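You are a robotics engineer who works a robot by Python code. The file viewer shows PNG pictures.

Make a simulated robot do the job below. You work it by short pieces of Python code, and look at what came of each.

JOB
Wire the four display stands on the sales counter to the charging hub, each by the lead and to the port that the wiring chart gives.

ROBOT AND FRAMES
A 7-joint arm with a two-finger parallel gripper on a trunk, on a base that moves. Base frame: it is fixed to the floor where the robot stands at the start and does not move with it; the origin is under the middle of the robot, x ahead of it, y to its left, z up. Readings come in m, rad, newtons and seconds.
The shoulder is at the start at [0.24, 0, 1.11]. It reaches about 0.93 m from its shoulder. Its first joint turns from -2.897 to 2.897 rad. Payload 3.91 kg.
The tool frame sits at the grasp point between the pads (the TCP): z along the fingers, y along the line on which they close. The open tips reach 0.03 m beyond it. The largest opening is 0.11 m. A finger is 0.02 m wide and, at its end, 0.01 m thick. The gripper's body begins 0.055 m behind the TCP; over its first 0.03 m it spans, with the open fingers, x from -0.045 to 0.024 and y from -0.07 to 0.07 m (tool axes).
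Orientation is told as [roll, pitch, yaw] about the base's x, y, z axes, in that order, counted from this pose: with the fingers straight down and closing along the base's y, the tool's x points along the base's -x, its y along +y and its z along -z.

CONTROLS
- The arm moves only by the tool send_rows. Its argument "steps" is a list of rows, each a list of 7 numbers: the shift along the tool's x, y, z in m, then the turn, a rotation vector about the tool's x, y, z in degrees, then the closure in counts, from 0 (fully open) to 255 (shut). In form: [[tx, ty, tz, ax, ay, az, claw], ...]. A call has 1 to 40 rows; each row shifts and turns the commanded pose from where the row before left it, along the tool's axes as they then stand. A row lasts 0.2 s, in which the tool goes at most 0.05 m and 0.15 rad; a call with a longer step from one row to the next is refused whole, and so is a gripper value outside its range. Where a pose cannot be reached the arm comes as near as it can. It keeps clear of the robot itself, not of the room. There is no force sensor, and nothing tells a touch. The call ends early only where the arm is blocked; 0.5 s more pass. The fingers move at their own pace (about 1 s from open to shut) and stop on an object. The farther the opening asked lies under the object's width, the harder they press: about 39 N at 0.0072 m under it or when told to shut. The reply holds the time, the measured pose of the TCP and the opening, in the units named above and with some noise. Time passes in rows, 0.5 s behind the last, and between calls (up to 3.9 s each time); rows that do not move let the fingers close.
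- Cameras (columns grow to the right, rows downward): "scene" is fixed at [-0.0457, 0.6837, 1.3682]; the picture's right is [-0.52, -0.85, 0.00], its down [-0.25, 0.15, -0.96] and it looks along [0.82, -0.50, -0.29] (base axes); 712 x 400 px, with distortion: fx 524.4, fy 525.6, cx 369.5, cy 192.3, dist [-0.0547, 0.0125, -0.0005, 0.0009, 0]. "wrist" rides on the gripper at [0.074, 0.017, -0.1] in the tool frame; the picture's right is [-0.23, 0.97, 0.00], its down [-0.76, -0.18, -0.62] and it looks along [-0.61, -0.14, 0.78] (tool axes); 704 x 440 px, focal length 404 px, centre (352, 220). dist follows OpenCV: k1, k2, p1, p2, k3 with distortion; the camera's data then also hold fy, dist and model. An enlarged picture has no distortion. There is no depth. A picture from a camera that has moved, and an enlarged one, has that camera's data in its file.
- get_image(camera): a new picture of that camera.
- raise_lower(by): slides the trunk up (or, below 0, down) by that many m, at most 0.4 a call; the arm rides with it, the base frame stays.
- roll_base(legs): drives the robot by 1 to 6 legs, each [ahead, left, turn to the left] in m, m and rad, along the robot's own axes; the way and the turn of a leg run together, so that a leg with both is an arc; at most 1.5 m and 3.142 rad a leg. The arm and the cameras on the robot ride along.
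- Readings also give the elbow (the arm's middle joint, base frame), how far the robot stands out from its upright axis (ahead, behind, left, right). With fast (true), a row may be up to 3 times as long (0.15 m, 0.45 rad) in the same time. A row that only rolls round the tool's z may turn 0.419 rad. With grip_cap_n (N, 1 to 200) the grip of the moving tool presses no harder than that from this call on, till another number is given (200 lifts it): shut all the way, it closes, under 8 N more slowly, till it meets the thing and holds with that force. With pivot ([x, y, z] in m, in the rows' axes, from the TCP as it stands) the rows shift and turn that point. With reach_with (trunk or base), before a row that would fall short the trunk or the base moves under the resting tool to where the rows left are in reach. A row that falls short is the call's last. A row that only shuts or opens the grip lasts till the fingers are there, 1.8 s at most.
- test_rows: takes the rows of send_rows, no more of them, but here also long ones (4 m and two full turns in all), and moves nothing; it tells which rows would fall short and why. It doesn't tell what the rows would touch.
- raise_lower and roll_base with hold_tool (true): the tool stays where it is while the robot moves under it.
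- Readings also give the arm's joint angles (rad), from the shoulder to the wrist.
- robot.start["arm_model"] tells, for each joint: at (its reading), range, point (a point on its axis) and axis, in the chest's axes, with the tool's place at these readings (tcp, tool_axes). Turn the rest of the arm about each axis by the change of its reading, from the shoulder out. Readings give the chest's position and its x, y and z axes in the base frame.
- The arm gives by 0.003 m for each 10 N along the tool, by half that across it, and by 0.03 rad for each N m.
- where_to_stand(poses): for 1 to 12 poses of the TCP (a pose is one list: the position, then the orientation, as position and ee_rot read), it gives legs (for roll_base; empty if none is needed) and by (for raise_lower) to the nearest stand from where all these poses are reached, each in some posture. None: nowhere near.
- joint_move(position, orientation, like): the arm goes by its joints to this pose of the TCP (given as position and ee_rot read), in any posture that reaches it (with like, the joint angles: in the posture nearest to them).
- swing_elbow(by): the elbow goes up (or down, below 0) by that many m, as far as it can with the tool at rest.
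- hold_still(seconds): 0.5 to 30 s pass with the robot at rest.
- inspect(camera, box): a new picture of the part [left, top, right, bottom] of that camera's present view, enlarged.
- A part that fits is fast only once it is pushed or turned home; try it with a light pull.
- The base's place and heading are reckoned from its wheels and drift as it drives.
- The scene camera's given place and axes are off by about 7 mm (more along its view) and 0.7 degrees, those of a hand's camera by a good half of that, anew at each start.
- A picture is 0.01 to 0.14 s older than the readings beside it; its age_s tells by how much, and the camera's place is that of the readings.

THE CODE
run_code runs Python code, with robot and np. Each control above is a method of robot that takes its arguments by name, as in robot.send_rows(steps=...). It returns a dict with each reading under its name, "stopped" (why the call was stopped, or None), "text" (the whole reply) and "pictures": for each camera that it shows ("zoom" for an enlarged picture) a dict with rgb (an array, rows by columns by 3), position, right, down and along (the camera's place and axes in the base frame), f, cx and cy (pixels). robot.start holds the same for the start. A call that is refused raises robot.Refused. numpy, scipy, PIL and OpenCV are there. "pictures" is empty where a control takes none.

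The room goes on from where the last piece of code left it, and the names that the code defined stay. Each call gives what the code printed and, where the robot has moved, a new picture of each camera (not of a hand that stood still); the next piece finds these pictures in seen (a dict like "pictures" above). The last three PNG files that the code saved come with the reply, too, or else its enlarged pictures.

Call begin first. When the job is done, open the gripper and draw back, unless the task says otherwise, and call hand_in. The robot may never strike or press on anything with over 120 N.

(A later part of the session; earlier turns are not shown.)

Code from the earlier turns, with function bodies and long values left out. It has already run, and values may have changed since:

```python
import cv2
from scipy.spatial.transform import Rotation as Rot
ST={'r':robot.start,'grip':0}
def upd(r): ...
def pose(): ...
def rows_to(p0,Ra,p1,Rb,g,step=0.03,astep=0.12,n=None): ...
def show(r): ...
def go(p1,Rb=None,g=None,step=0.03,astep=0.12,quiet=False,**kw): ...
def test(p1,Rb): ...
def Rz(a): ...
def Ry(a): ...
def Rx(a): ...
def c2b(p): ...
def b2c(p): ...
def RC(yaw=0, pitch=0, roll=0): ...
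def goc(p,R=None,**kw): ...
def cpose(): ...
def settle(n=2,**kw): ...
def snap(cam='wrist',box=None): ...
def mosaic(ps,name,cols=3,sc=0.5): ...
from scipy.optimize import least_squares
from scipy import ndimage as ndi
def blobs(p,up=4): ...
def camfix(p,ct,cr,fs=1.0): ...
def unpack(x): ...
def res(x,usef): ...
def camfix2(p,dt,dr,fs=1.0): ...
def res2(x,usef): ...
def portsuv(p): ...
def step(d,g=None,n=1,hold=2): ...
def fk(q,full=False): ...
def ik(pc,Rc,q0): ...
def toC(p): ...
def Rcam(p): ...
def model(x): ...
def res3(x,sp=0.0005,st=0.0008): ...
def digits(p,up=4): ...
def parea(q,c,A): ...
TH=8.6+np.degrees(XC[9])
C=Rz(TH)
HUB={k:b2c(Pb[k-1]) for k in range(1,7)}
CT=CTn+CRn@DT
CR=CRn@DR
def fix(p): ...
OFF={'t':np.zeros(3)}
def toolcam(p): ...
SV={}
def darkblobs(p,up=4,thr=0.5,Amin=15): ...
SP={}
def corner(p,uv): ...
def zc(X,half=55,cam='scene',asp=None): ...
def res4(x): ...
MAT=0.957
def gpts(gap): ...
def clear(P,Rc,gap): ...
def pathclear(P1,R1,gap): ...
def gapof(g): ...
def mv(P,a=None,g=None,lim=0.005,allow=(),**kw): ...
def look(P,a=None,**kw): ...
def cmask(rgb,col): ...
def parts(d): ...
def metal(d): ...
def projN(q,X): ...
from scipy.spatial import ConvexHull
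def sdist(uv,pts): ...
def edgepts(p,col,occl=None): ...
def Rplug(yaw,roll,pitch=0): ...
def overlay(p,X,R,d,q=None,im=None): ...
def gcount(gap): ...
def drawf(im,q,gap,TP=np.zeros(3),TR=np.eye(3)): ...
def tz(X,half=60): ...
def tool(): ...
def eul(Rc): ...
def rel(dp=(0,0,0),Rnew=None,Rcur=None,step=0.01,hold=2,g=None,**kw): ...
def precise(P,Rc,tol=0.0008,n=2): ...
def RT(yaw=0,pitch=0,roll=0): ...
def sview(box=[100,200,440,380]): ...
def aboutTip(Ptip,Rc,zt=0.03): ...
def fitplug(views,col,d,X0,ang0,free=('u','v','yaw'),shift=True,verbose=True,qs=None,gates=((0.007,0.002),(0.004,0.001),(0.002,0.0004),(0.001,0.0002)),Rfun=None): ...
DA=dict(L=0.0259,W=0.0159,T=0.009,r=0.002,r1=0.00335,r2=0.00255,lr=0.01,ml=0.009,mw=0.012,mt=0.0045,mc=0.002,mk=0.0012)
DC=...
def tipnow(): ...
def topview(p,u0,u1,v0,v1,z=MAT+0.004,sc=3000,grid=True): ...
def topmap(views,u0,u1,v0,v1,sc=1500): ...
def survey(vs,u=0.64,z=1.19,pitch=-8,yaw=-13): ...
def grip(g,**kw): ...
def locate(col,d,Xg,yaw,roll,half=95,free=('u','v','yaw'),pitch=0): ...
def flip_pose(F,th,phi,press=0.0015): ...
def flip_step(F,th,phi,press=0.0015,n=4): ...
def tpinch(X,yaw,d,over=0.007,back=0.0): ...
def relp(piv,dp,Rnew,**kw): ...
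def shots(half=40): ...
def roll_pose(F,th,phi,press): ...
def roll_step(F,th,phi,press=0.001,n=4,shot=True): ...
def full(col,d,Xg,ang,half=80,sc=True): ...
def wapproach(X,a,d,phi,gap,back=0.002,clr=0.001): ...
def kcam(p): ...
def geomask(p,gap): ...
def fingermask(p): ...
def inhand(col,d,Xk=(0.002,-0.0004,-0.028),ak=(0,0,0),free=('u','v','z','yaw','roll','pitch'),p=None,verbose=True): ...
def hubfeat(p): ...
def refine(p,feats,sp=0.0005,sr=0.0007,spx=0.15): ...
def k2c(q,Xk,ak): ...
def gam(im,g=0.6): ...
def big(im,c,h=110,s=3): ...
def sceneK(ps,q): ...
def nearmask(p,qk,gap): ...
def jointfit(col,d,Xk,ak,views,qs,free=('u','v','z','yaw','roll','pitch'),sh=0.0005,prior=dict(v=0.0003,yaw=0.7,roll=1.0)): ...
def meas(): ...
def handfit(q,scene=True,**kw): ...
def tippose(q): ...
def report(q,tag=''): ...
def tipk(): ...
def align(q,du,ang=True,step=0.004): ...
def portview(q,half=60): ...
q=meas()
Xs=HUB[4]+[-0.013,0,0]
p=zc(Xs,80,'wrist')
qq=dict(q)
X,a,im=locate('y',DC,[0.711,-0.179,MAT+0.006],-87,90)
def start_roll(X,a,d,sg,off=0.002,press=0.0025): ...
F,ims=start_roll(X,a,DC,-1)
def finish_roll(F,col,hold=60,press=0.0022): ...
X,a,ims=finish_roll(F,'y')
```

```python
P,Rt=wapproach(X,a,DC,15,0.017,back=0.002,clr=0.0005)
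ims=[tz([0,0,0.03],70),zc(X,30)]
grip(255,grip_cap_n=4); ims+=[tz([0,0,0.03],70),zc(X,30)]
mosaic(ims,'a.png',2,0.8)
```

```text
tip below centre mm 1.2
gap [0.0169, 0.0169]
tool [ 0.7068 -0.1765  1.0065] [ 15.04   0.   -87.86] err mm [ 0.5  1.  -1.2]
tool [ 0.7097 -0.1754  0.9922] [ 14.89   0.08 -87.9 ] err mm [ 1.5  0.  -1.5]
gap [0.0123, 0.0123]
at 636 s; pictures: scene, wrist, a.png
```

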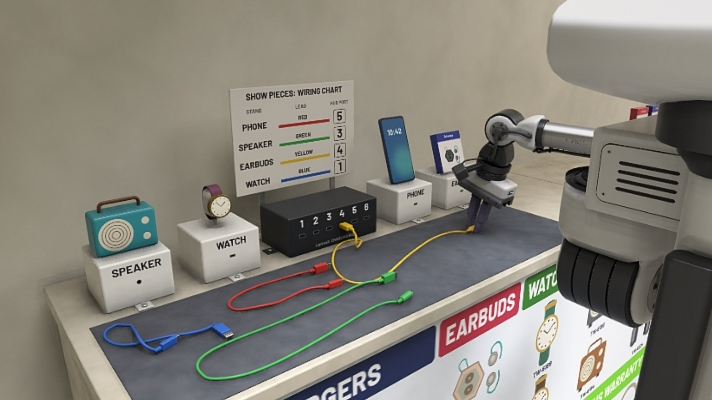

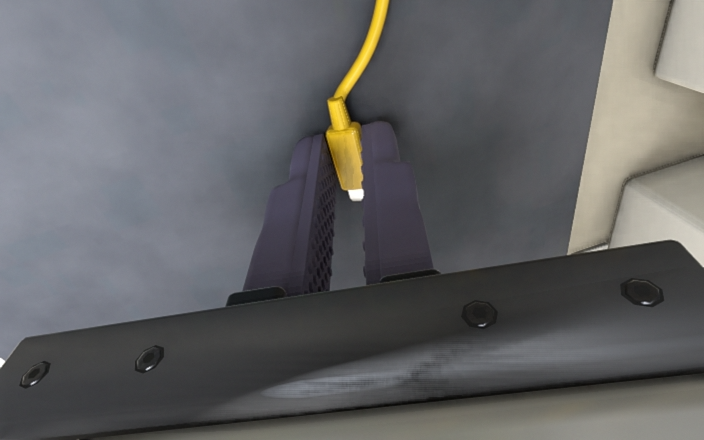

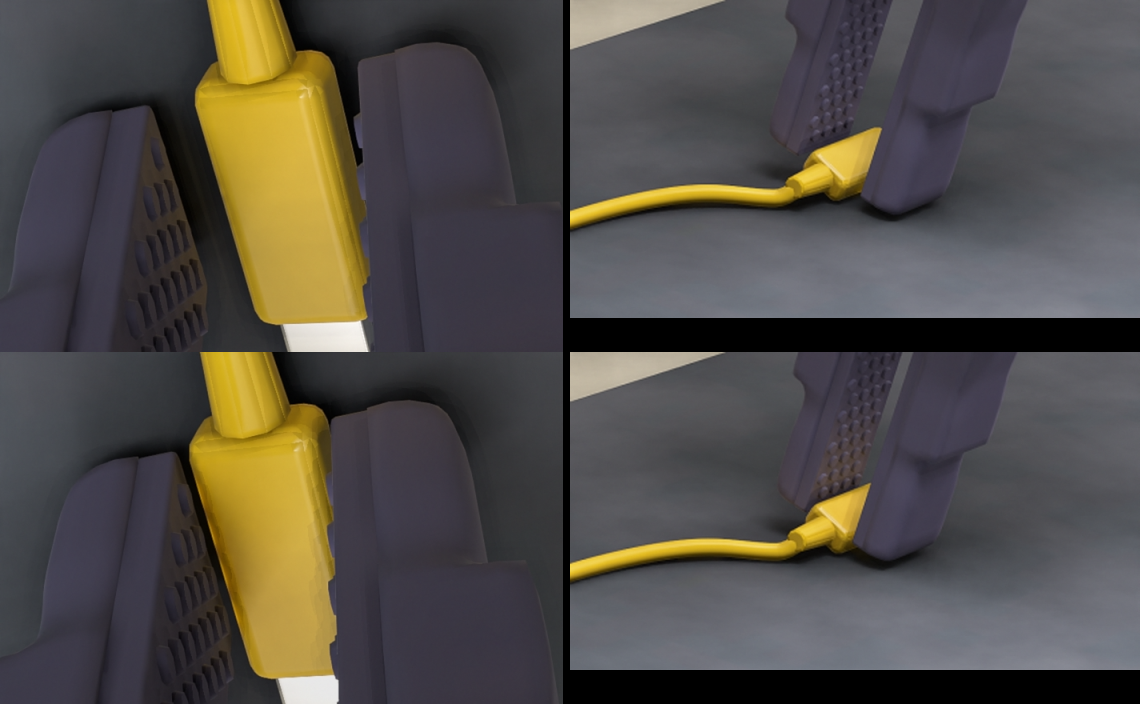

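```python
def seat(yaw,target=0.0015):
    relp([0,0,0.03],[0,0,0.0005],RT(yaw)); grip(255,grip_cap_n=2.5); t=tipnow(); z0=t[2]-MAT
    rel([0,0,MAT+target-0.001-t[2]],step=0.001); t=tipnow(); z1=t[2]-MAT
    if z1>target+0.0012: rel([0,0,-0.0012],step=0.001); t=tipnow()
    print('tip height',z0,z1,t[2]-MAT,'gap',ST['r']['finger_gap']); s1=zc(t,26)
    grip(255,grip_cap_n=200); rel([0,0,0.03],step=0.006); return s1
s1=seat(a[0])
H=dict(col='y',d=DC,Xk=np.array([0.002,-0.0004,-0.0285]),ak=np.array([0,0,2.]),port=SP['ear'],pw=(0.0045,0.0016))
tool(); q=fix(ST['w']); ims=handfit(q,sh=0.0015)
mosaic([s1]+ims,'a.png',2,1)
```

```text
gap [0.0123, 0.0123]
tip height 0.005733128336440019 0.0018393793257033275 0.0018393793257033275 gap 0.0119
gap [0.0109, 0.0109]
inhand [  2.   -0.5 -27.5] [-0.1  0.3  7.6] shift [1.  0.7] n [89, 50] tip [ 21.3  -0.5 -30.1] sd tipz 0.53
at 643 s; pictures: scene, wrist, a.png
```

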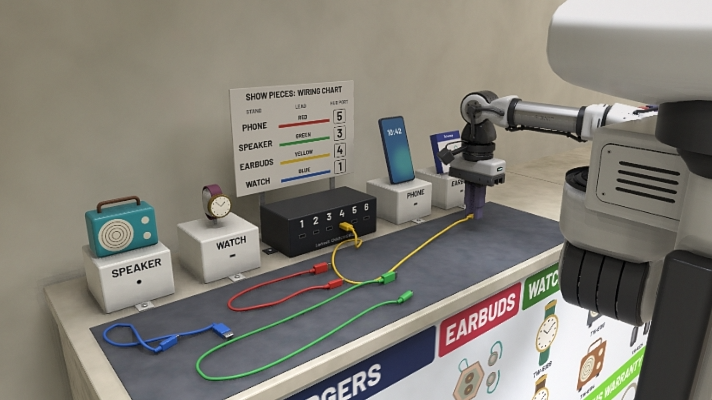

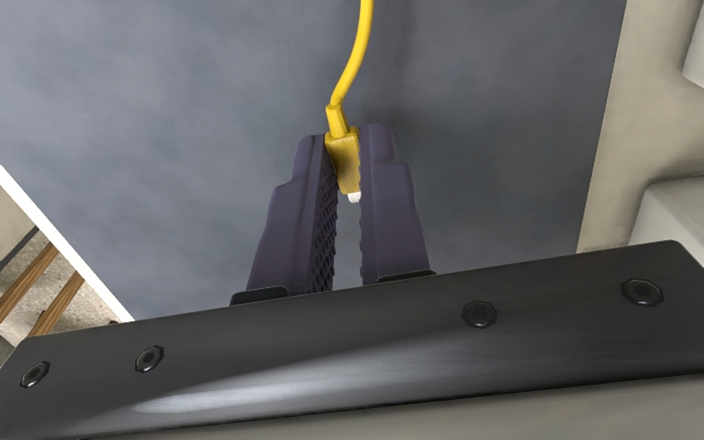

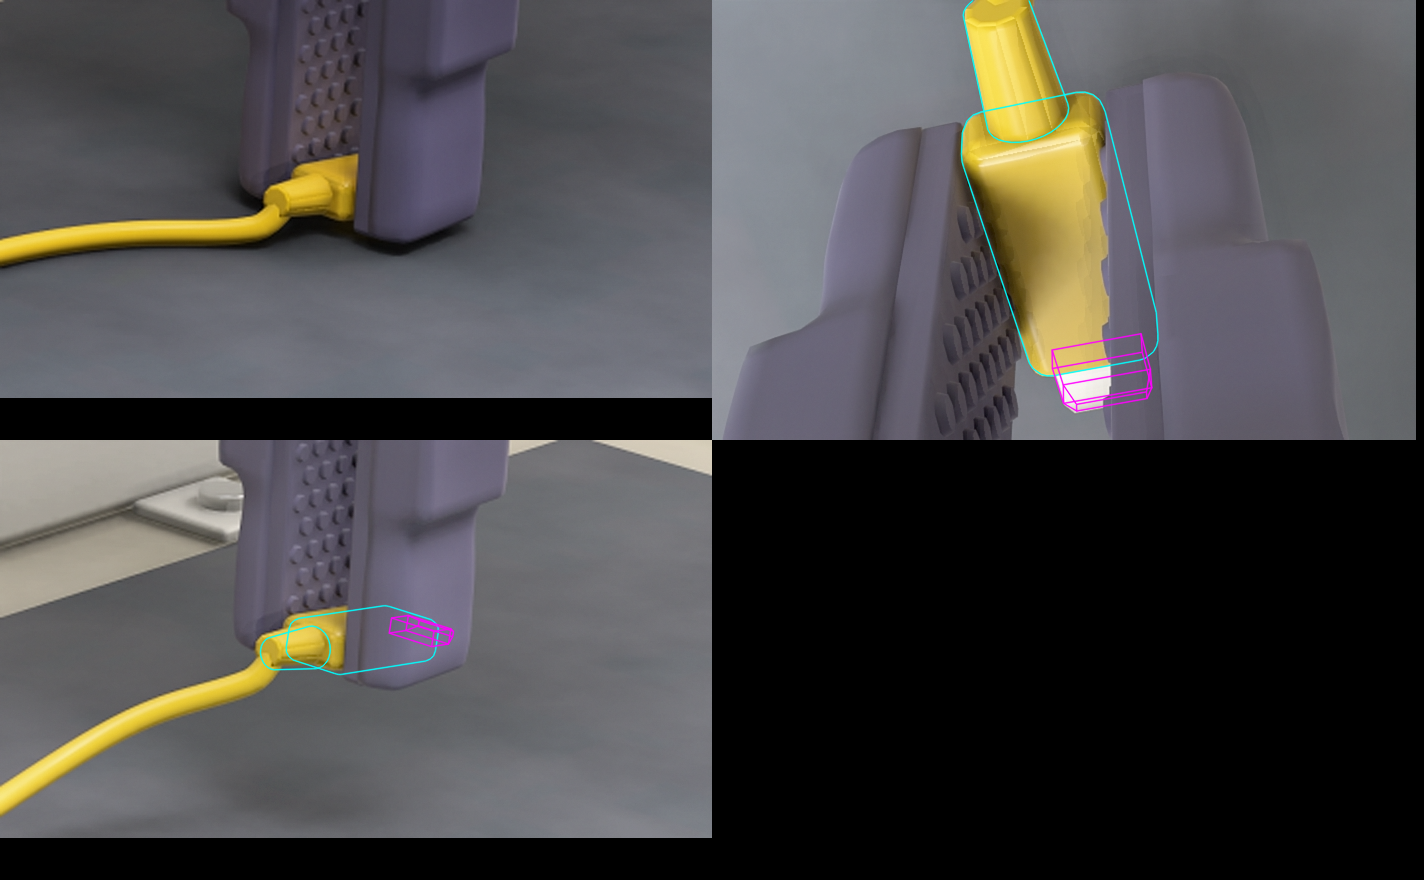

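```python
MARK={}
for name in SV:
    X0=SP[name].copy(); X0[0]=0.8498; per=[]
    for p in SV[name]:
        q=fix(p); t=[]
        for b in darkblobs(p):
            X,A=parea(q,b['c'],b['A'])
            if abs(X[1]-X0[1])<0.045 and -0.005<X[2]-X0[2]<0.035: t.append((X,A,b['c']))
        per.append(t)
    ref=max(per,key=len); M=np.array([t[0] for t in ref]); M[:,0]=X0[0]; ob=[]
    for i,t in enumerate(per):
        for X,A,c in t:
            j=np.argmin(np.linalg.norm(M-X,axis=1))
            if np.linalg.norm(M[j]-X)<0.003 and abs(A/ref[j][1]-1)<0.25: ob.append((i,j,c,A))
    qs=[fix(p) for p in SV[name]]; m=len(M)
    def f(x):
        Pm=np.c_[np.full(m,X0[0]),x[:2*m].reshape(m,2)]; e=x[2*m:].reshape(-1,6); r=[]
        for i,j,c,A in ob:
            R=Rot.from_rotvec(e[i,3:]).as_matrix()@Rcam(qs[i]); d=(Pm[j]-qs[i]['position']-e[i,:3])@R; r+=list((d[:2]/d[2]*404.3+[351.5,219.5]-c)/0.15)
        return np.r_[r,(e[:,:3]/0.0004).ravel(),(e[:,3:]/0.0007).ravel()]
    s=least_squares(f,np.r_[M[:,1:].ravel(),np.zeros(6*len(qs))],x_scale=0.001,loss='soft_l1')
    Pm=np.c_[np.full(m,X0[0]),s.x[:2*m].reshape(m,2)]; Ar=[np.median([o[3] for o in ob if o[1]==j]) for j in range(m)]
    jp=np.argmin(Pm[:,2]); SP[name]=Pm[jp].copy(); MARK[name]=(Pm,Ar,jp)
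    print(name,m,'rms px',np.sqrt(np.mean(s.fun[:2*len(ob)]**2)).round(2)*.15,SP[name],np.round(Ar))
def standfeat(name,tol=0.004):
    def g(p):
        q=fix(p); Pm,Ar,jp=MARK[name]; out=[]
        for b in darkblobs(p):
            X,A=parea(q,b['c'],b['A']); j=np.argmin(np.linalg.norm(Pm[:,1:]-X[1:],axis=1))
            if np.linalg.norm(Pm[j,1:]-X[1:])<tol and abs(A/Ar[j]-1)<0.14: out.append((Pm[j],b['c'],'port' if j==jp else int(j)))
        return out
    return g
H['port']=SP['ear']
rel([0.02,-0.04,0.01],step=0.01)
r=upd(robot.roll_base(legs=[[0,-0.16,0]],hold_tool=True)); print(r['text'])
```

```text
spk 8 rms px 0.084 [0.8498 0.479  0.9941] [33. 54. 51. 52. 58. 56. 52. 61.]
watch 6 rms px 0.087 [0.8498 0.3188 0.9947] [34. 88. 58. 37. 48. 57.]
phone 6 rms px 0.0735 [ 0.8498 -0.1313  0.9945] [34. 52. 59. 58. 69. 53.]
ear 8 rms px 0.08549999999999999 [ 0.8498 -0.2911  0.9944] [31. 48. 54. 57. 60. 48. 55. 48.]
t: 648.5
position: [0.7651, -0.0959, 1.0274]
ee_rot: [-0.001, 0.001, -1.38]
finger_gap: 0.0108
joint angles: [1.304, 1.868, -1.48, 1.822, -1.262, 1.581, -1.068]
elbow: [0.4641, -0.3017, 1.2192]
trunk travel left (down, up): [-0.625, 0.057]
robot x, y, heading: [0.0567, -0.0395, 0.159]
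stands out: [0.748, 0.34, 0.34, 0.396]
chest position: [0.1943, -0.0186, 1.11]
chest axes: [[0.9875, 0.1578, 0.0], [-0.1578, 0.9875, -0.0002], [0.0, 0.0002, 1.0]]
at 649 s; pictures: scene, wrist
```

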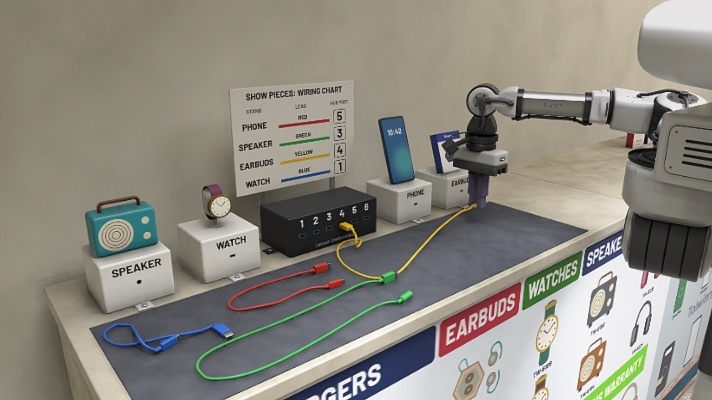

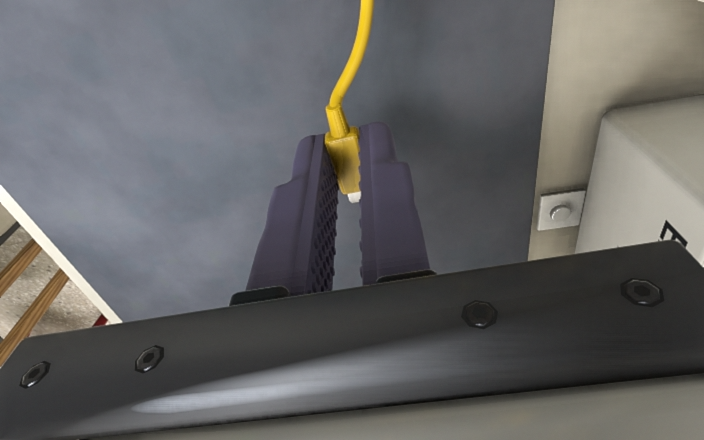

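```python
def register(views,feat):
    global C,TH
    qs=[fix(p) for p in views]; fts=[feat(p) for p in views]; c0=np.mean([f[0] for ft in fts for f in ft],0)
    def f(x):
        Rg=Rz(np.degrees(x[3])); e=x[4:].reshape(-1,6); r=[]
        for i,(q,ft) in enumerate(zip(qs,fts)):
            pos=c0+Rg@(q['position']-c0)+x[:3]+e[i,:3]; R=Rot.from_rotvec(e[i,3:]).as_matrix()@Rg@Rcam(q)
            for X,c,_ in ft:
                d=(X-pos)@R; r+=list((d[:2]/d[2]*q['f']+[q['cx'],q['cy']]-c)/0.15)
        return np.r_[r,(e[:,:3]/0.0004).ravel(),(e[:,3:]/0.0007).ravel(),x[:2]/0.005,x[2]/0.0004,x[3]/0.008]
    s=least_squares(f,np.zeros(4+6*len(qs)),x_scale=0.001,loss='soft_l1'); x=s.x; Rg=Rz(np.degrees(x[3]))
    print('feats',[len(f_) for f_ in fts],'shift mm',np.round(x[:3]*1e3,1),'yaw deg',np.degrees(x[3]).round(2),'sd',np.sqrt(np.diag(np.linalg.inv(s.jac.T@s.jac)))[:4])
    OFF['t']=c0+Rg@(OFF['t']-c0)+x[:3]; TH-=np.degrees(x[3]); C=Rz(TH)
for tip,yw in(([0.76,-0.26,1.01],-50),([0.785,-0.291,1.01],0)):
    Rt=RT(yw); mv(aboutTip(tip,Rt),Rt,step=0.01,astep=0.08)
V=[]
for tip,a_ in(([0.79,-0.291,1.01],(0,10)),([0.79,-0.275,1.0],(-15,15)),([0.80,-0.305,1.0],(-5,12)),([0.80,-0.291,0.995],(0,8))):
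    Rt=RT(*a_); V.append(look(aboutTip(tip,Rt),Rt,step=0.01))
register(V,standfeat('ear',0.0045))
FEAT=standfeat('ear'); q=meas(); report(q); print(q['dx'],q['rpx'])
mosaic(V,'a.png',2,0.7)
```

```text
feats [1, 2, 4, 0] shift mm [-1.5  1.7  0.7] yaw deg 0.54 sd [0.0005 0.0003 0.0004 0.0066]
 tip-port mm [-28.17  -1.11   5.69] roll/pitch/yaw [ 0.3 -0.1  0.3] [3] gap 0.0108
[ 0.0004 -0.0029  0.0015 -0.0001 -0.0002 -0.0001] 0.01954221952572245
at 660 s; pictures: scene, wrist, a.png
```

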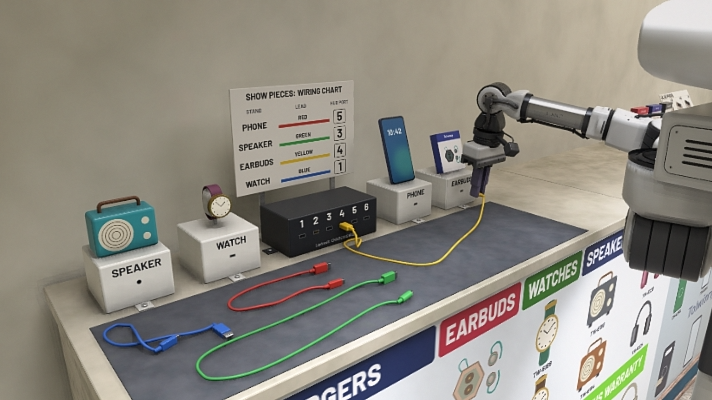

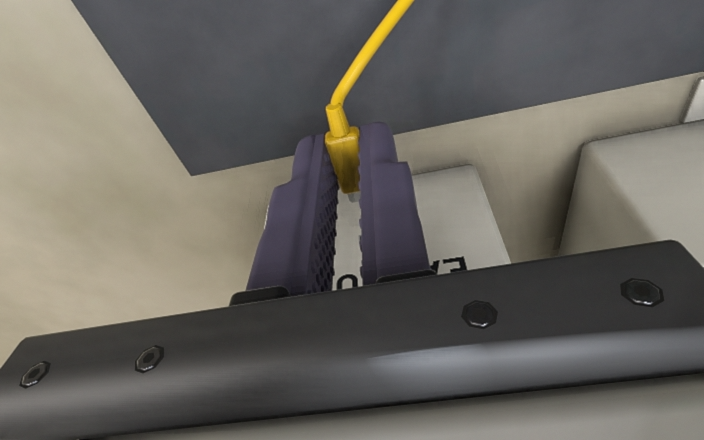

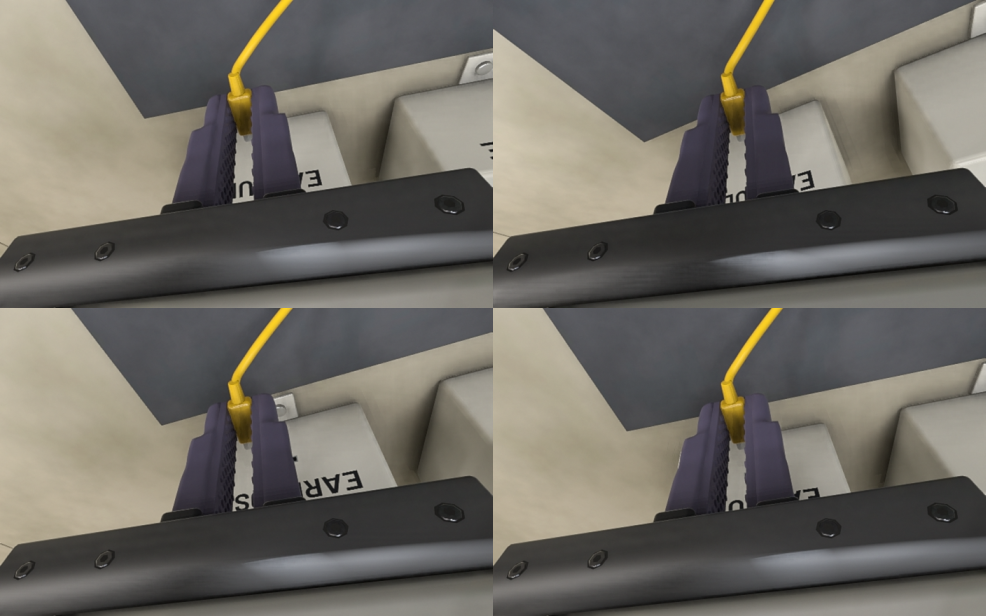

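```python
TH=8.93830349454275; C=Rz(TH); OFF['t']=np.zeros(3)
V=[]
for tip,a_ in(([0.80,-0.33,1.02],(0,15)),([0.815,-0.325,1.01],(-8,15)),([0.80,-0.225,1.02],(0,15)),([0.805,-0.235,1.01],(5,20)),([0.81,-0.22,1.03],(-5,5))):
    Rt=RT(*a_); V.append(look(aboutTip(tip,Rt),Rt,step=0.01))
for p in V:
    q=fix(p); print([(np.round((parea(q,b['c'],b['A'])[0]-SP['ear'])[1:]*1e3,1).tolist(),round(parea(q,b['c'],b['A'])[1])) for b in darkblobs(p) if abs(parea(q,b['c'],b['A'])[0][1]+0.291)<0.05 and 0.98<parea(q,b['c'],b['A'])[0][2]<1.03])
print(np.round((MARK['ear'][0]-SP['ear'])[:,1:]*1e3,1).tolist())
mosaic(V,'a.png',3,0.6)
```

```text
[([-2.0, -0.7], 34), ([31.9, 23.7], 55), ([20.0, 23.0], 60), ([8.9, 24.1], 63), ([-2.0, 23.7], 69), ([-13.2, 23.4], 54)]
[([-1.9, 0.3], 34), ([-46.8, -6.6], 44), ([32.0, 24.7], 55), ([20.1, 24.0], 59), ([9.1, 25.1], 64), ([-1.8, 24.6], 69), ([-12.9, 24.3], 54)]
[([46.4, 8.5], 5), ([-2.1, -0.2], 34), ([48.9, 13.3], 5), ([48.2, 23.0], 5), ([46.9, 24.8], 4), ([45.6, 26.8], 5), ([6.8, 24.5], 33), ([-1.8, 24.1], 67), ([47.3, 32.7], 5), ([-13.0, 23.8], 53), ([-23.9, 24.2], 61), ([46.1, 35.5], 5), ([-34.7, 24.1], 54)]
[([44.2, -1.8], 98), ([-0.7, 0.8], 34), ([41.6, 10.1], 4), ([40.3, 11.4], 4), ([40.5, 19.2], 4), ([43.1, 22.9], 4), ([41.9, 24.8], 4), ([7.3, 20.8], 8), ([-0.6, 25.0], 68), ([40.6, 26.6], 4), ([-11.8, 24.7], 54), ([39.3, 28.8], 4), ([-22.6, 25.0], 61), ([6.5, 27.0], 7), ([-33.3, 24.9], 55), ([42.1, 32.1], 5), ([40.9, 34.5], 5)]
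[([49.2, -1.7], 44), ([-0.5, 0.2], 32), ([49.1, 20.8], 12), ([48.8, 35.3], 19), ([8.4, 25.0], 32), ([-0.1, 24.6], 65), ([47.1, 34.7], 5), ([-11.3, 24.3], 51), ([-22.2, 24.7], 58), ([-32.9, 24.6], 52)]
[[0.0, 0.0], [34.1, 24.2], [22.1, 23.6], [11.1, 24.7], [0.3, 24.2], [-11.0, 23.9], [-21.9, 24.3], [-32.7, 24.2]]
at 669 s; pictures: scene, wrist, a.png
```

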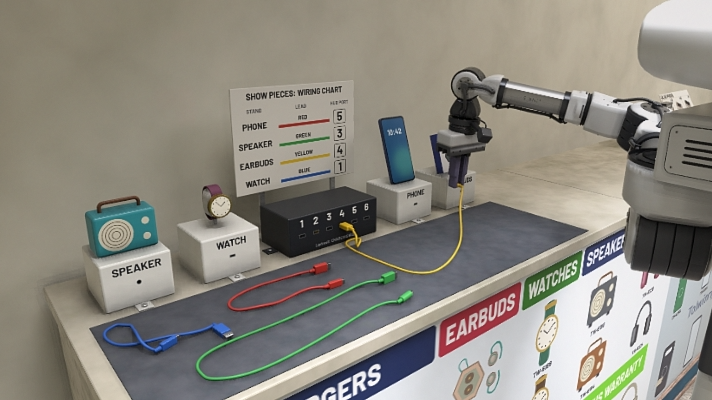

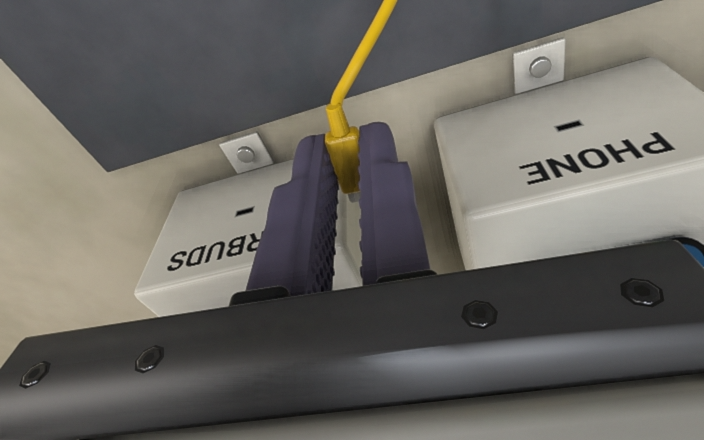

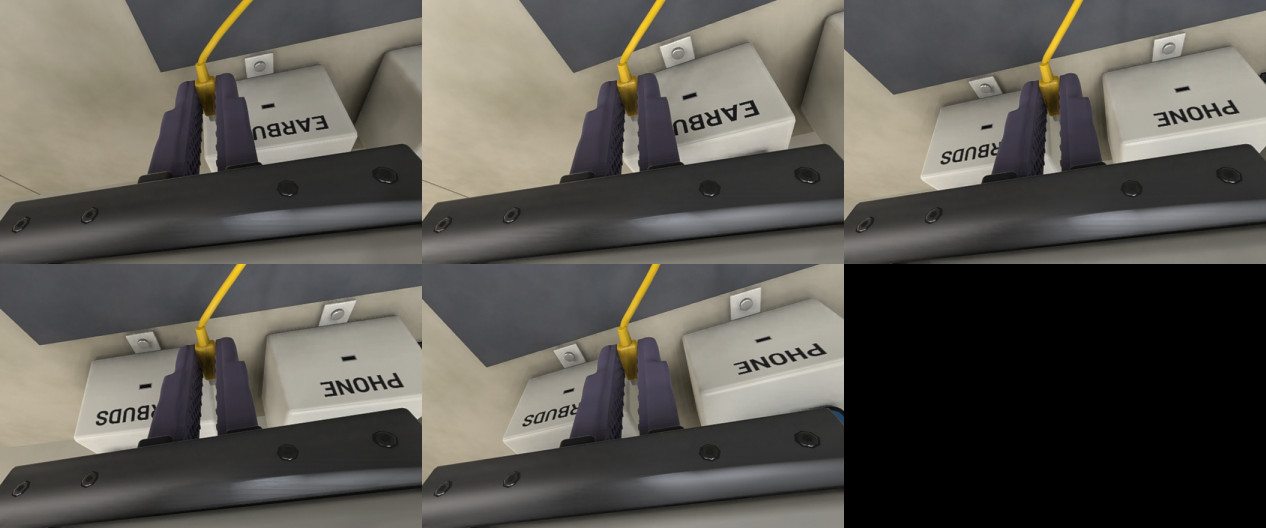

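```python
def darkblobs2(p):
    "dark marks that do not touch the gripper"
    up=4; g=p['rgb'].astype(np.float32).mean(2); bg=cv2.morphologyEx(g,cv2.MORPH_CLOSE,np.ones((31,31),np.uint8))
    G=cv2.resize(g/np.maximum(bg,1),None,fx=up,fy=up,interpolation=cv2.INTER_CUBIC)
    dark=ndi.binary_opening(bg<0.62*np.percentile(bg,85),iterations=3); near=cv2.resize(ndi.binary_dilation(dark,iterations=2).astype(np.uint8),None,fx=up,fy=up,interpolation=cv2.INTER_NEAREST)>0
    L,n=ndi.label(G<0.5); out=[]
    for i,s in enumerate(ndi.find_objects(L)):
        a=(L[s]==i+1); A=a.sum()/up**2
        if A<15 or A>1500 or (near[s]&a).any(): continue
        ys,xs=np.nonzero(a); out.append(dict(c=np.array([(xs.mean()+s[1].start+.5)/up-.5,(ys.mean()+s[0].start+.5)/up-.5]),A=A))
    return out
def standfeat(names,tol=0.004):
    def g(p):
        q=fix(p); out=[]; B=darkblobs2(p)
        for name in names:
            Pm,Ar,jp=MARK[name]
            for b in B:
                X,A=parea(q,b['c'],b['A']); j=np.argmin(np.linalg.norm(Pm[:,1:]-X[1:],axis=1))
                if np.linalg.norm(Pm[j,1:]-X[1:])<tol and 0.88<A/Ar[j]<1.3: out.append((Pm[j],b['c'],name[0]+('port' if j==jp else str(j))))
        return out
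    return g
FEAT=standfeat(['ear','phone']); register(V,FEAT)
for p in V:
    ft=FEAT(p); q=refine(p,ft); print([f[2] for f in ft],np.round(q['dx'][:3]*1e3,1),round(q['rpx'],2))
Rt=RT(0,7.6); look(aboutTip([0.805,-0.291,1.0],Rt),Rt,step=0.01); q=fix(ST['w']); report(q)
align(q,-0.012); q=meas(); report(q)
ims=handfit(q); report(q); mosaic(ims+[portview(q)],'a.png',2,1)
```

```text
feats [5, 5, 11, 11, 11] shift mm [-0.9  2.   0.4] yaw deg -0.13 sd [0.0003 0.0002 0.0003 0.0008]
['eport', 'e1', 'e2', 'e3', 'e4'] [0.6 0.1 0.3] 0.14
['eport', 'e1', 'e2', 'e3', 'e4'] [ 0.4 -0.  -0.5] 0.16
['eport', 'e4', 'e5', 'e6', 'e7', 'pport', 'p1', 'p2', 'p3', 'p4', 'p5'] [0.  0.7 0.3] 0.2
['eport', 'e4', 'e5', 'e6', 'e7', 'pport', 'p1', 'p2', 'p3', 'p4', 'p5'] [-0.8 -0.2 -0.3] 0.22
['eport', 'e4', 'e5', 'e6', 'e7', 'pport', 'p1', 'p2', 'p3', 'p4', 'p5'] [-0.4 -0.4  0.5] 0.22
 tip-port mm [-23.49  -0.22   8.93] roll/pitch/yaw [ 0.3  0.3 -0.2] None gap 0.0107
 tip-port mm [-12.05   0.74   0.02] roll/pitch/yaw [-0.   0.  -0.2] [] gap 0.0107
inhand [  1.7  -0.3 -27. ] [0.  0.  8.4] shift [0.4 0.2] n [86, 40] tip [ 21.   -0.3 -29.8] sd tipz 0.39
 tip-port mm [-12.43   0.94   0.27] roll/pitch/yaw [-0.4  0.8 -0.1] [] gap 0.0107
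at 673 s; pictures: scene, wrist, a.png
```

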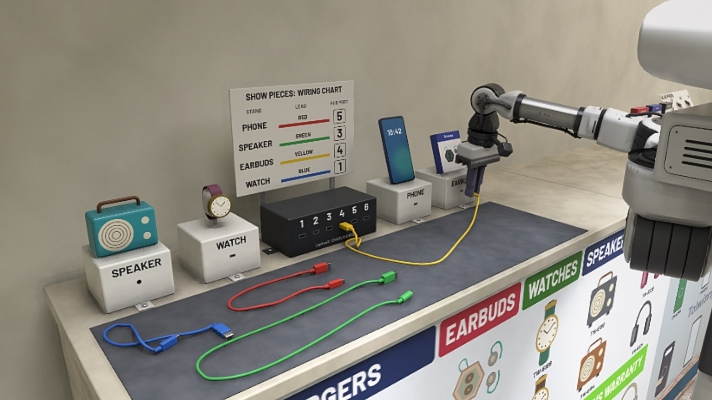

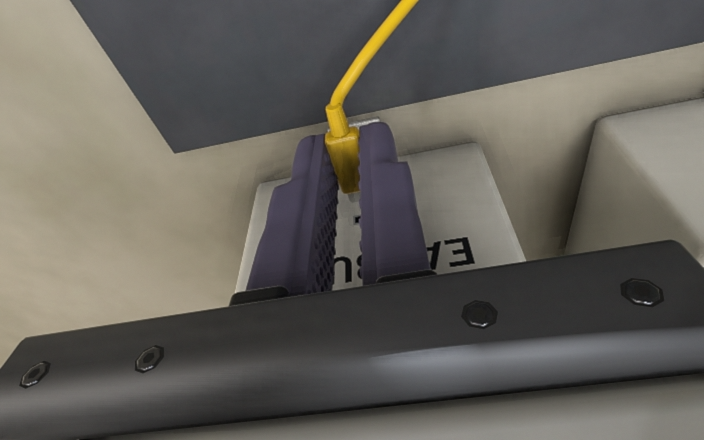

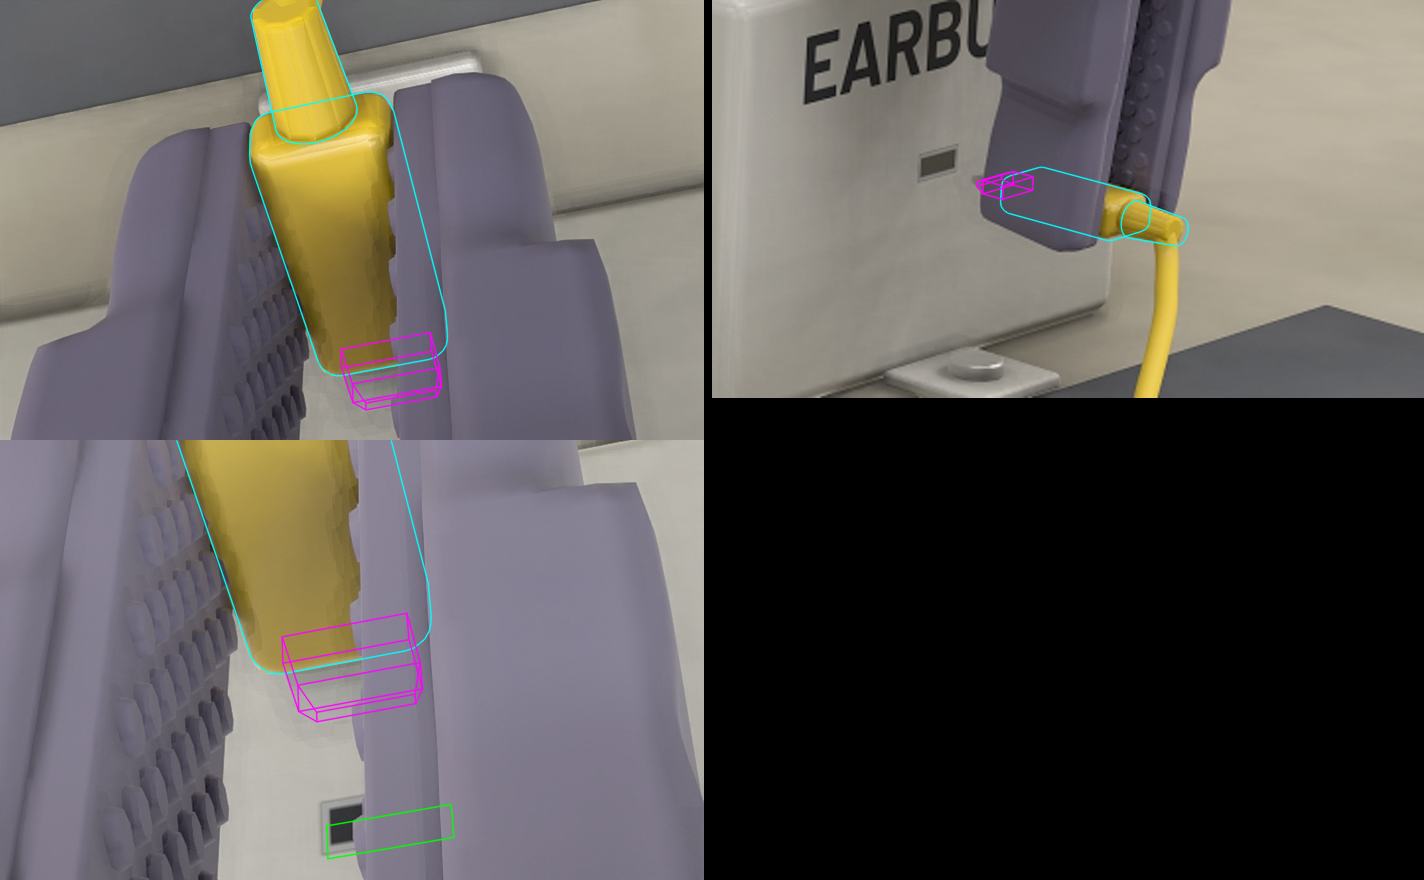

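```python
def normface(p):
    g=p['rgb'].astype(np.float32).mean(2); bg=cv2.morphologyEx(g,cv2.MORPH_CLOSE,np.ones((25,25),np.uint8))
    hsv=cv2.cvtColor(cv2.GaussianBlur(p['rgb'],(0,0),1),cv2.COLOR_RGB2HSV)
    bad=(bg<0.55*np.percentile(bg,85))|((hsv[...,1]>45)&(hsv[...,2]>45)&ndi.binary_opening(hsv[...,1]>45,iterations=2))
    body=np.zeros(g.shape,np.uint8); cv2.fillPoly(body,[np.array([[0,332],[25,332],[680,235],[703,250],[703,439],[0,439]])],1)
    return g/np.maximum(bg,1),~ndi.binary_dilation(bad|(body>0),iterations=2)
TSC=5000; TV=np.arange(-0.044,0.044,1/TSC); TZ=np.arange(-0.008,0.035,1/TSC)
TPL={}
def mktemplate(name,views_qs):
    vv,zz=np.meshgrid(TV,TZ); X=SP[name]+np.c_[np.zeros(vv.size),vv.ravel(),zz.ravel()]; acc=0;ww=0
    for p,q in views_qs:
        n,okm=normface(p); uv=projN(q,X).astype(np.float32); mx,my=uv[:,0].reshape(vv.shape),uv[:,1].reshape(vv.shape)
        w=cv2.remap(okm.astype(np.float32),mx,my,cv2.INTER_LINEAR)/np.linalg.norm(q['position']-SP[name])**4
        acc=acc+w*cv2.remap(n,mx,my,cv2.INTER_CUBIC); ww=ww+w
    TPL[name]=(acc/np.maximum(ww,1e-6)).astype(np.float32)
keep=(TH,OFF['t'].copy()); TH=8.93830349454275; C=Rz(TH); OFF['t']=np.zeros(3)
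for name in SV: mktemplate(name,[(p,refine(p,standfeat([name])(p))) for p in SV[name]])
TH,OFF['t']=keep; C=Rz(TH)
def photo(p,name,sp=0.0006,sr=0.0007):
    q0=fix(p); n,okm=normface(p); qt=toolcam(p); m=np.zeros(n.shape,np.uint8); gap=ST['r']['finger_gap']
    for s in(-1,1):
        for B in(np.array([[x,s*y,z] for x in(-.011,.011) for y in(gap/2-0.0008,gap/2+0.0115) for z in(-0.055,0.0305)]),np.array([[x,s*y,z] for x in(-.011,.011) for y in(gap/2,gap/2+0.0165) for z in(-0.055,0.009)])):
            uv=projN(qt,B); cv2.fillPoly(m,[np.int32(np.round(uv[ConvexHull(uv).vertices]))],1)
    if H.get('held',True):
        B=np.vstack([parts(H['d'])[0]]+metal(H['d']))@Rplug(*H['ak']).T+H['Xk']; uv=projN(kcam(p),B); mm=np.zeros_like(m); cv2.fillPoly(mm,[np.int32(np.round(uv[ConvexHull(uv).vertices]))],1); m|=cv2.dilate(mm,np.ones((5,5),np.uint8))
    okm&=m==0
    yy,xx=np.nonzero(okm); D=np.c_[(xx-q0['cx'])/q0['f'],(yy-q0['cy'])/q0['f'],np.ones(len(xx))]@Rcam(q0).T
    def hit(x,D):
        d=D@Rot.from_rotvec(x[3:]).as_matrix().T; o=q0['position']+x[:3]; return (o+d*((SP[name][0]-o[0])/d[:,0])[:,None]-SP[name])[:,1:]
    h=hit(np.zeros(6),D); k=(np.abs(h[:,0])<0.041)&(h[:,1]>-0.005)&(h[:,1]<0.032)&(D[:,0]>0); D=D[k]; x=np.zeros(6)
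    for sig in(2.0,0.8,0.0):
        T=TPL[name] if sig==0 else cv2.GaussianBlur(TPL[name],(0,0),sig*2.0)
        nb=n if sig==0 else cv2.GaussianBlur(n*okm,(0,0),sig)/np.maximum(cv2.GaussianBlur(okm.astype(np.float32),(0,0),sig),1e-3)
        val=nb[yy[k],xx[k]]
        def f(x):
            h=hit(x*[1e-3,1e-3,1e-3,1e-3,1e-3,1e-3],D); t=ndi.map_coordinates(T,[(h[:,1]-TZ[0])*TSC,(h[:,0]-TV[0])*TSC],order=1,mode='nearest')
            return np.r_[(t-val)/0.6,x[:3]*1e-3/sp,x[3:]*1e-3/sr]
        s=least_squares(f,x,diff_step=None,jac=lambda x:np.array([(f(x+0.03*e)-f(x-0.03*e))/0.06 for e in np.eye(6)]).T); x=s.x
    x=x*1e-3; q=dict(q0); q['position']=q0['position']+x[:3]; R=Rot.from_rotvec(x[3:]).as_matrix()@Rcam(q0); q['right'],q['down'],q['along']=R.T
    q['TR']=R@CR.T; q['TP']=q['position']-q['TR']@CT; q['dx']=x
    q['nf']='dark %d rms %.3f dx %s'%((val<0.5).sum(),np.sqrt(np.mean(s.fun[:-6]**2))*0.6,np.round(x[:3]*1e3,1)); return q
def meas():
    tool()
    if H.get('stand'): return photo(ST['w'],H['stand'])
    ft=hubfeat(ST['w']); q=refine(ST['w'],ft) if len(ft) else fix(ST['w']); q['nf']=[f[2] for f in ft]; return q
H['stand']='ear'; q=meas(); report(q)
ims=handfit(q); report(q)
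mosaic([portview(q),ims[1],np.uint8(np.clip(np.dstack([np.vstack([TPL['ear'][::-1,::-1],TPL['watch'][::-1,::-1]])]*3),0,1)*255)],'a.png',2,1)
```

```text
tip-port mm [-11.57   0.34   0.68] roll/pitch/yaw [-0.4  0.8 -0.1] dark 573 rms 0.063 dx [ 0.8 -0.6  0.4] gap 0.0107
inhand [  1.9  -0.4 -27.4] [0.  0.1 8. ] shift [ 0.2 -0. ] n [87, 42] tip [ 21.2  -0.4 -30.1] sd tipz 0.39
 tip-port mm [-11.31   0.27   0.46] roll/pitch/yaw [-0.3  0.3 -0.1] dark 573 rms 0.063 dx [ 0.8 -0.6  0.4] gap 0.0107
at 673 s; pictures: a.png
```

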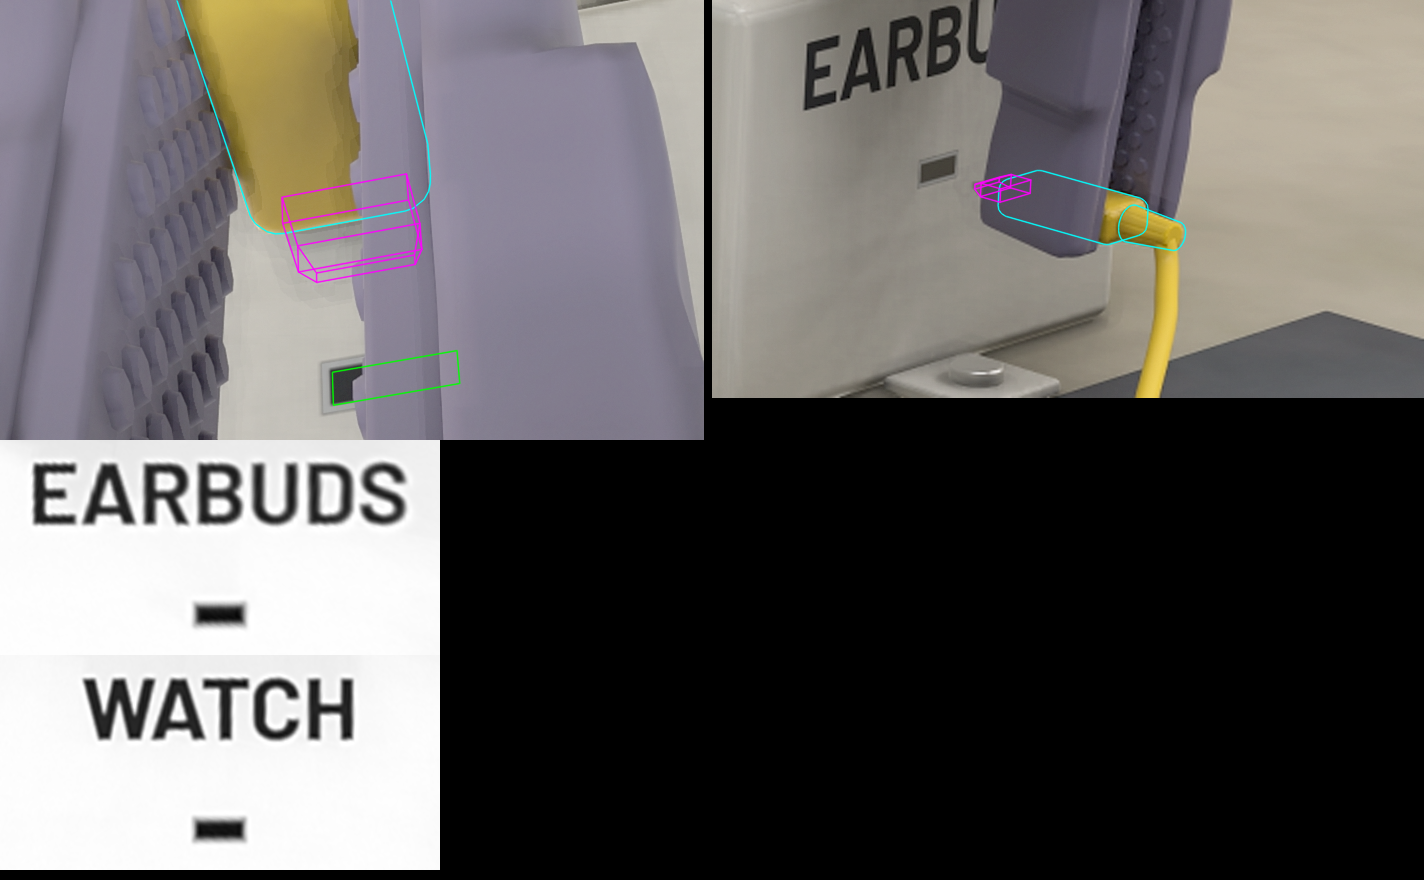

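```python
H['pw']=(0.0047,0.0018)
def closein(q,du=-0.0025,tol=0.0005,n=5):
    align(q,-0.006); q=meas(); e,_=report(q)
    for i in range(n):
        t,R=tippose(q); d=H['port']+[du,0,0]-t
        if i>0: d[1:]*=0.7
        rel(d,step=0.001); q=meas(); e,_=report(q)
        if np.abs(e[1:]).max()<tol: break
    return q,e
q,e=closein(q)
ps=zc(H['port'],22); mosaic([portview(q),overlay(ps,*k2c(q,H['Xk'],H['ak']),H['d'])],'a.png',2,1)
```

```text
tip-port mm [-6.34  0.63 -0.21] roll/pitch/yaw [ 0.1 -0.   0.4] dark 592 rms 0.058 dx [ 0.8 -0.1  0.5] gap 0.0107
 tip-port mm [-2.03  1.55 -0.55] roll/pitch/yaw [ 0.1 -0.1  0.5] dark 396 rms 0.049 dx [ 0.4 -0.5 -0.1] gap 0.0107
 tip-port mm [-2.09 -0.34 -0.54] roll/pitch/yaw [ 0.1 -0.1  0.4] dark 570 rms 0.055 dx [ 0.2 -0.4  0.4] gap 0.0107
 tip-port mm [-2.22 -0.27  0.56] roll/pitch/yaw [ 0.  -0.   0.5] dark 518 rms 0.056 dx [ 0.6 -0.9  0.2] gap 0.0107
 tip-port mm [-3.84 -0.65  0.64] roll/pitch/yaw [ 0.1 -0.   0.4] dark 598 rms 0.057 dx [ 0.5 -0.4 -0.2] gap 0.0107
 tip-port mm [-1.8  -0.25 -0.38] roll/pitch/yaw [ 0.1 -0.   0.5] dark 495 rms 0.051 dx [0.  0.2 0.1] gap 0.0107
at 679 s; pictures: scene, wrist, a.png
```

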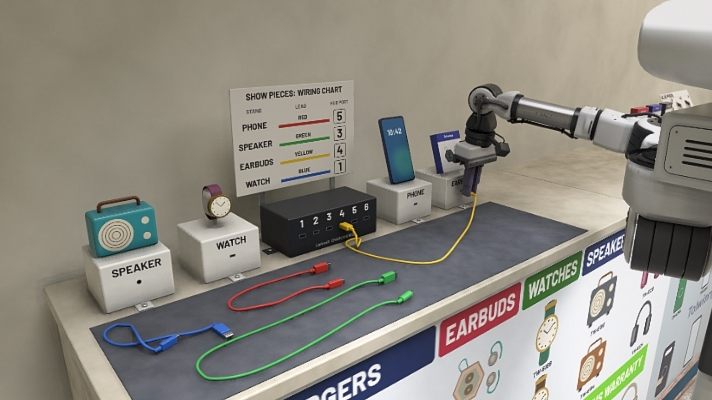

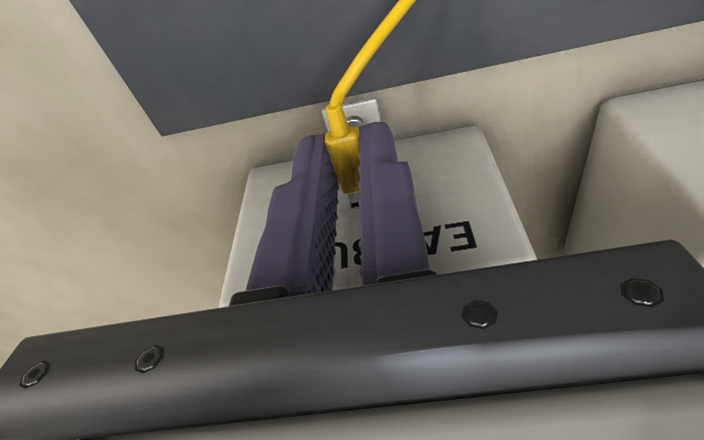

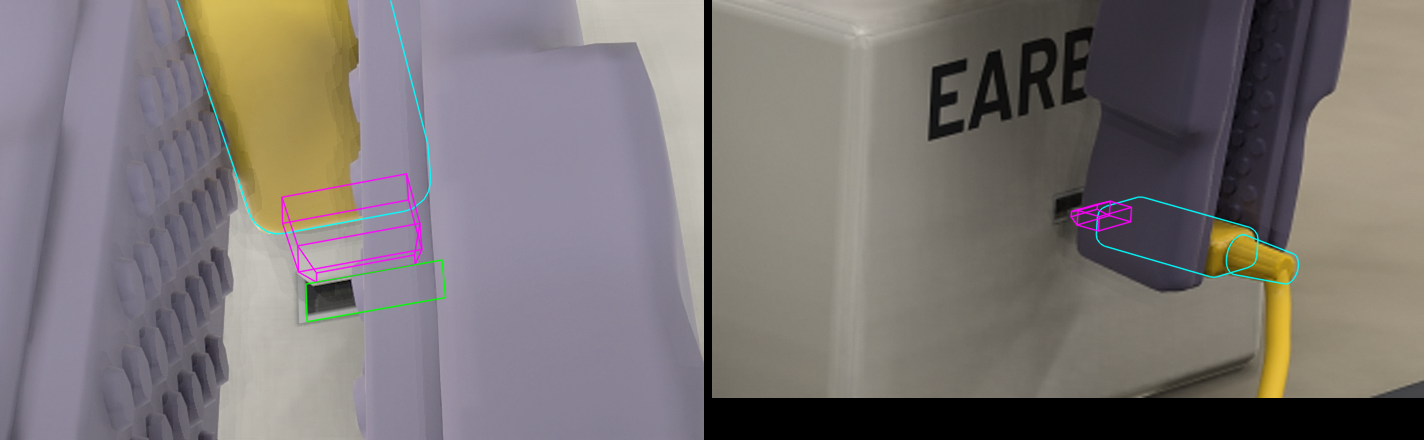

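```python
def push(q,e,first=0.0035,stepd=0.0015,lag=0.0062,n=12):
    H['cmd']=e[0]+first; rel([first,-e[1]*0.4,-e[2]*0.4],step=0.001); q=meas(); e,_=report(q,'cmd %.1f'%(H['cmd']*1e3))
    for i in range(n):
        if e[0]<0.0012 and H['cmd']-e[0]>0.0035: print('does not enter'); break
        if H['cmd']-e[0]>lag-stepd*0.6: break
        rel([stepd,0,0],step=0.00075); H['cmd']+=stepd; q=meas(); e,_=report(q,'cmd %.1f'%(H['cmd']*1e3))
    return q,e
q,e=push(q,e)
ps=zc(H['port'],22); mosaic([portview(q),ps],'a.png',2,1)
```

```text
cmd 1.7 tip-port mm [ 0.36 -0.58  0.2 ] roll/pitch/yaw [0.2 0.1 0.4] dark 484 rms 0.051 dx [0.6 0.3 0.4] gap 0.0107
cmd 3.2 tip-port mm [ 0.43 -0.75  0.47] roll/pitch/yaw [0.2 0.2 0.5] dark 483 rms 0.050 dx [0.9 0.2 0.7] gap 0.0107
cmd 4.7 tip-port mm [ 2.16 -0.54 -0.14] roll/pitch/yaw [0.3 0.4 0.5] dark 441 rms 0.050 dx [ 0.6 -1.   0.5] gap 0.0107
cmd 6.2 tip-port mm [ 2.28 -0.43  0.11] roll/pitch/yaw [0.1 0.5 0.4] dark 431 rms 0.049 dx [ 0.7 -0.8  0.5] gap 0.0107
cmd 7.7 tip-port mm [ 2.98 -0.09  0.04] roll/pitch/yaw [0.2 0.5 0.4] dark 415 rms 0.048 dx [0.4 0.2 0.3] gap 0.0107
cmd 9.2 tip-port mm [4.92 0.03 0.33] roll/pitch/yaw [0.2 0.4 0.4] dark 444 rms 0.048 dx [0.4 0.2 0.1] gap 0.0107
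cmd 10.7 tip-port mm [6.28 0.04 0.14] roll/pitch/yaw [0.3 0.7 0.4] dark 480 rms 0.048 dx [ 0.3 -0.   0. ] gap 0.0107
cmd 12.2 tip-port mm [6.43 0.07 0.11] roll/pitch/yaw [0.3 0.8 0.4] dark 450 rms 0.048 dx [ 0.2 -0.4 -0.1] gap 0.0107
at 686 s; pictures: scene, wrist, a.png
```

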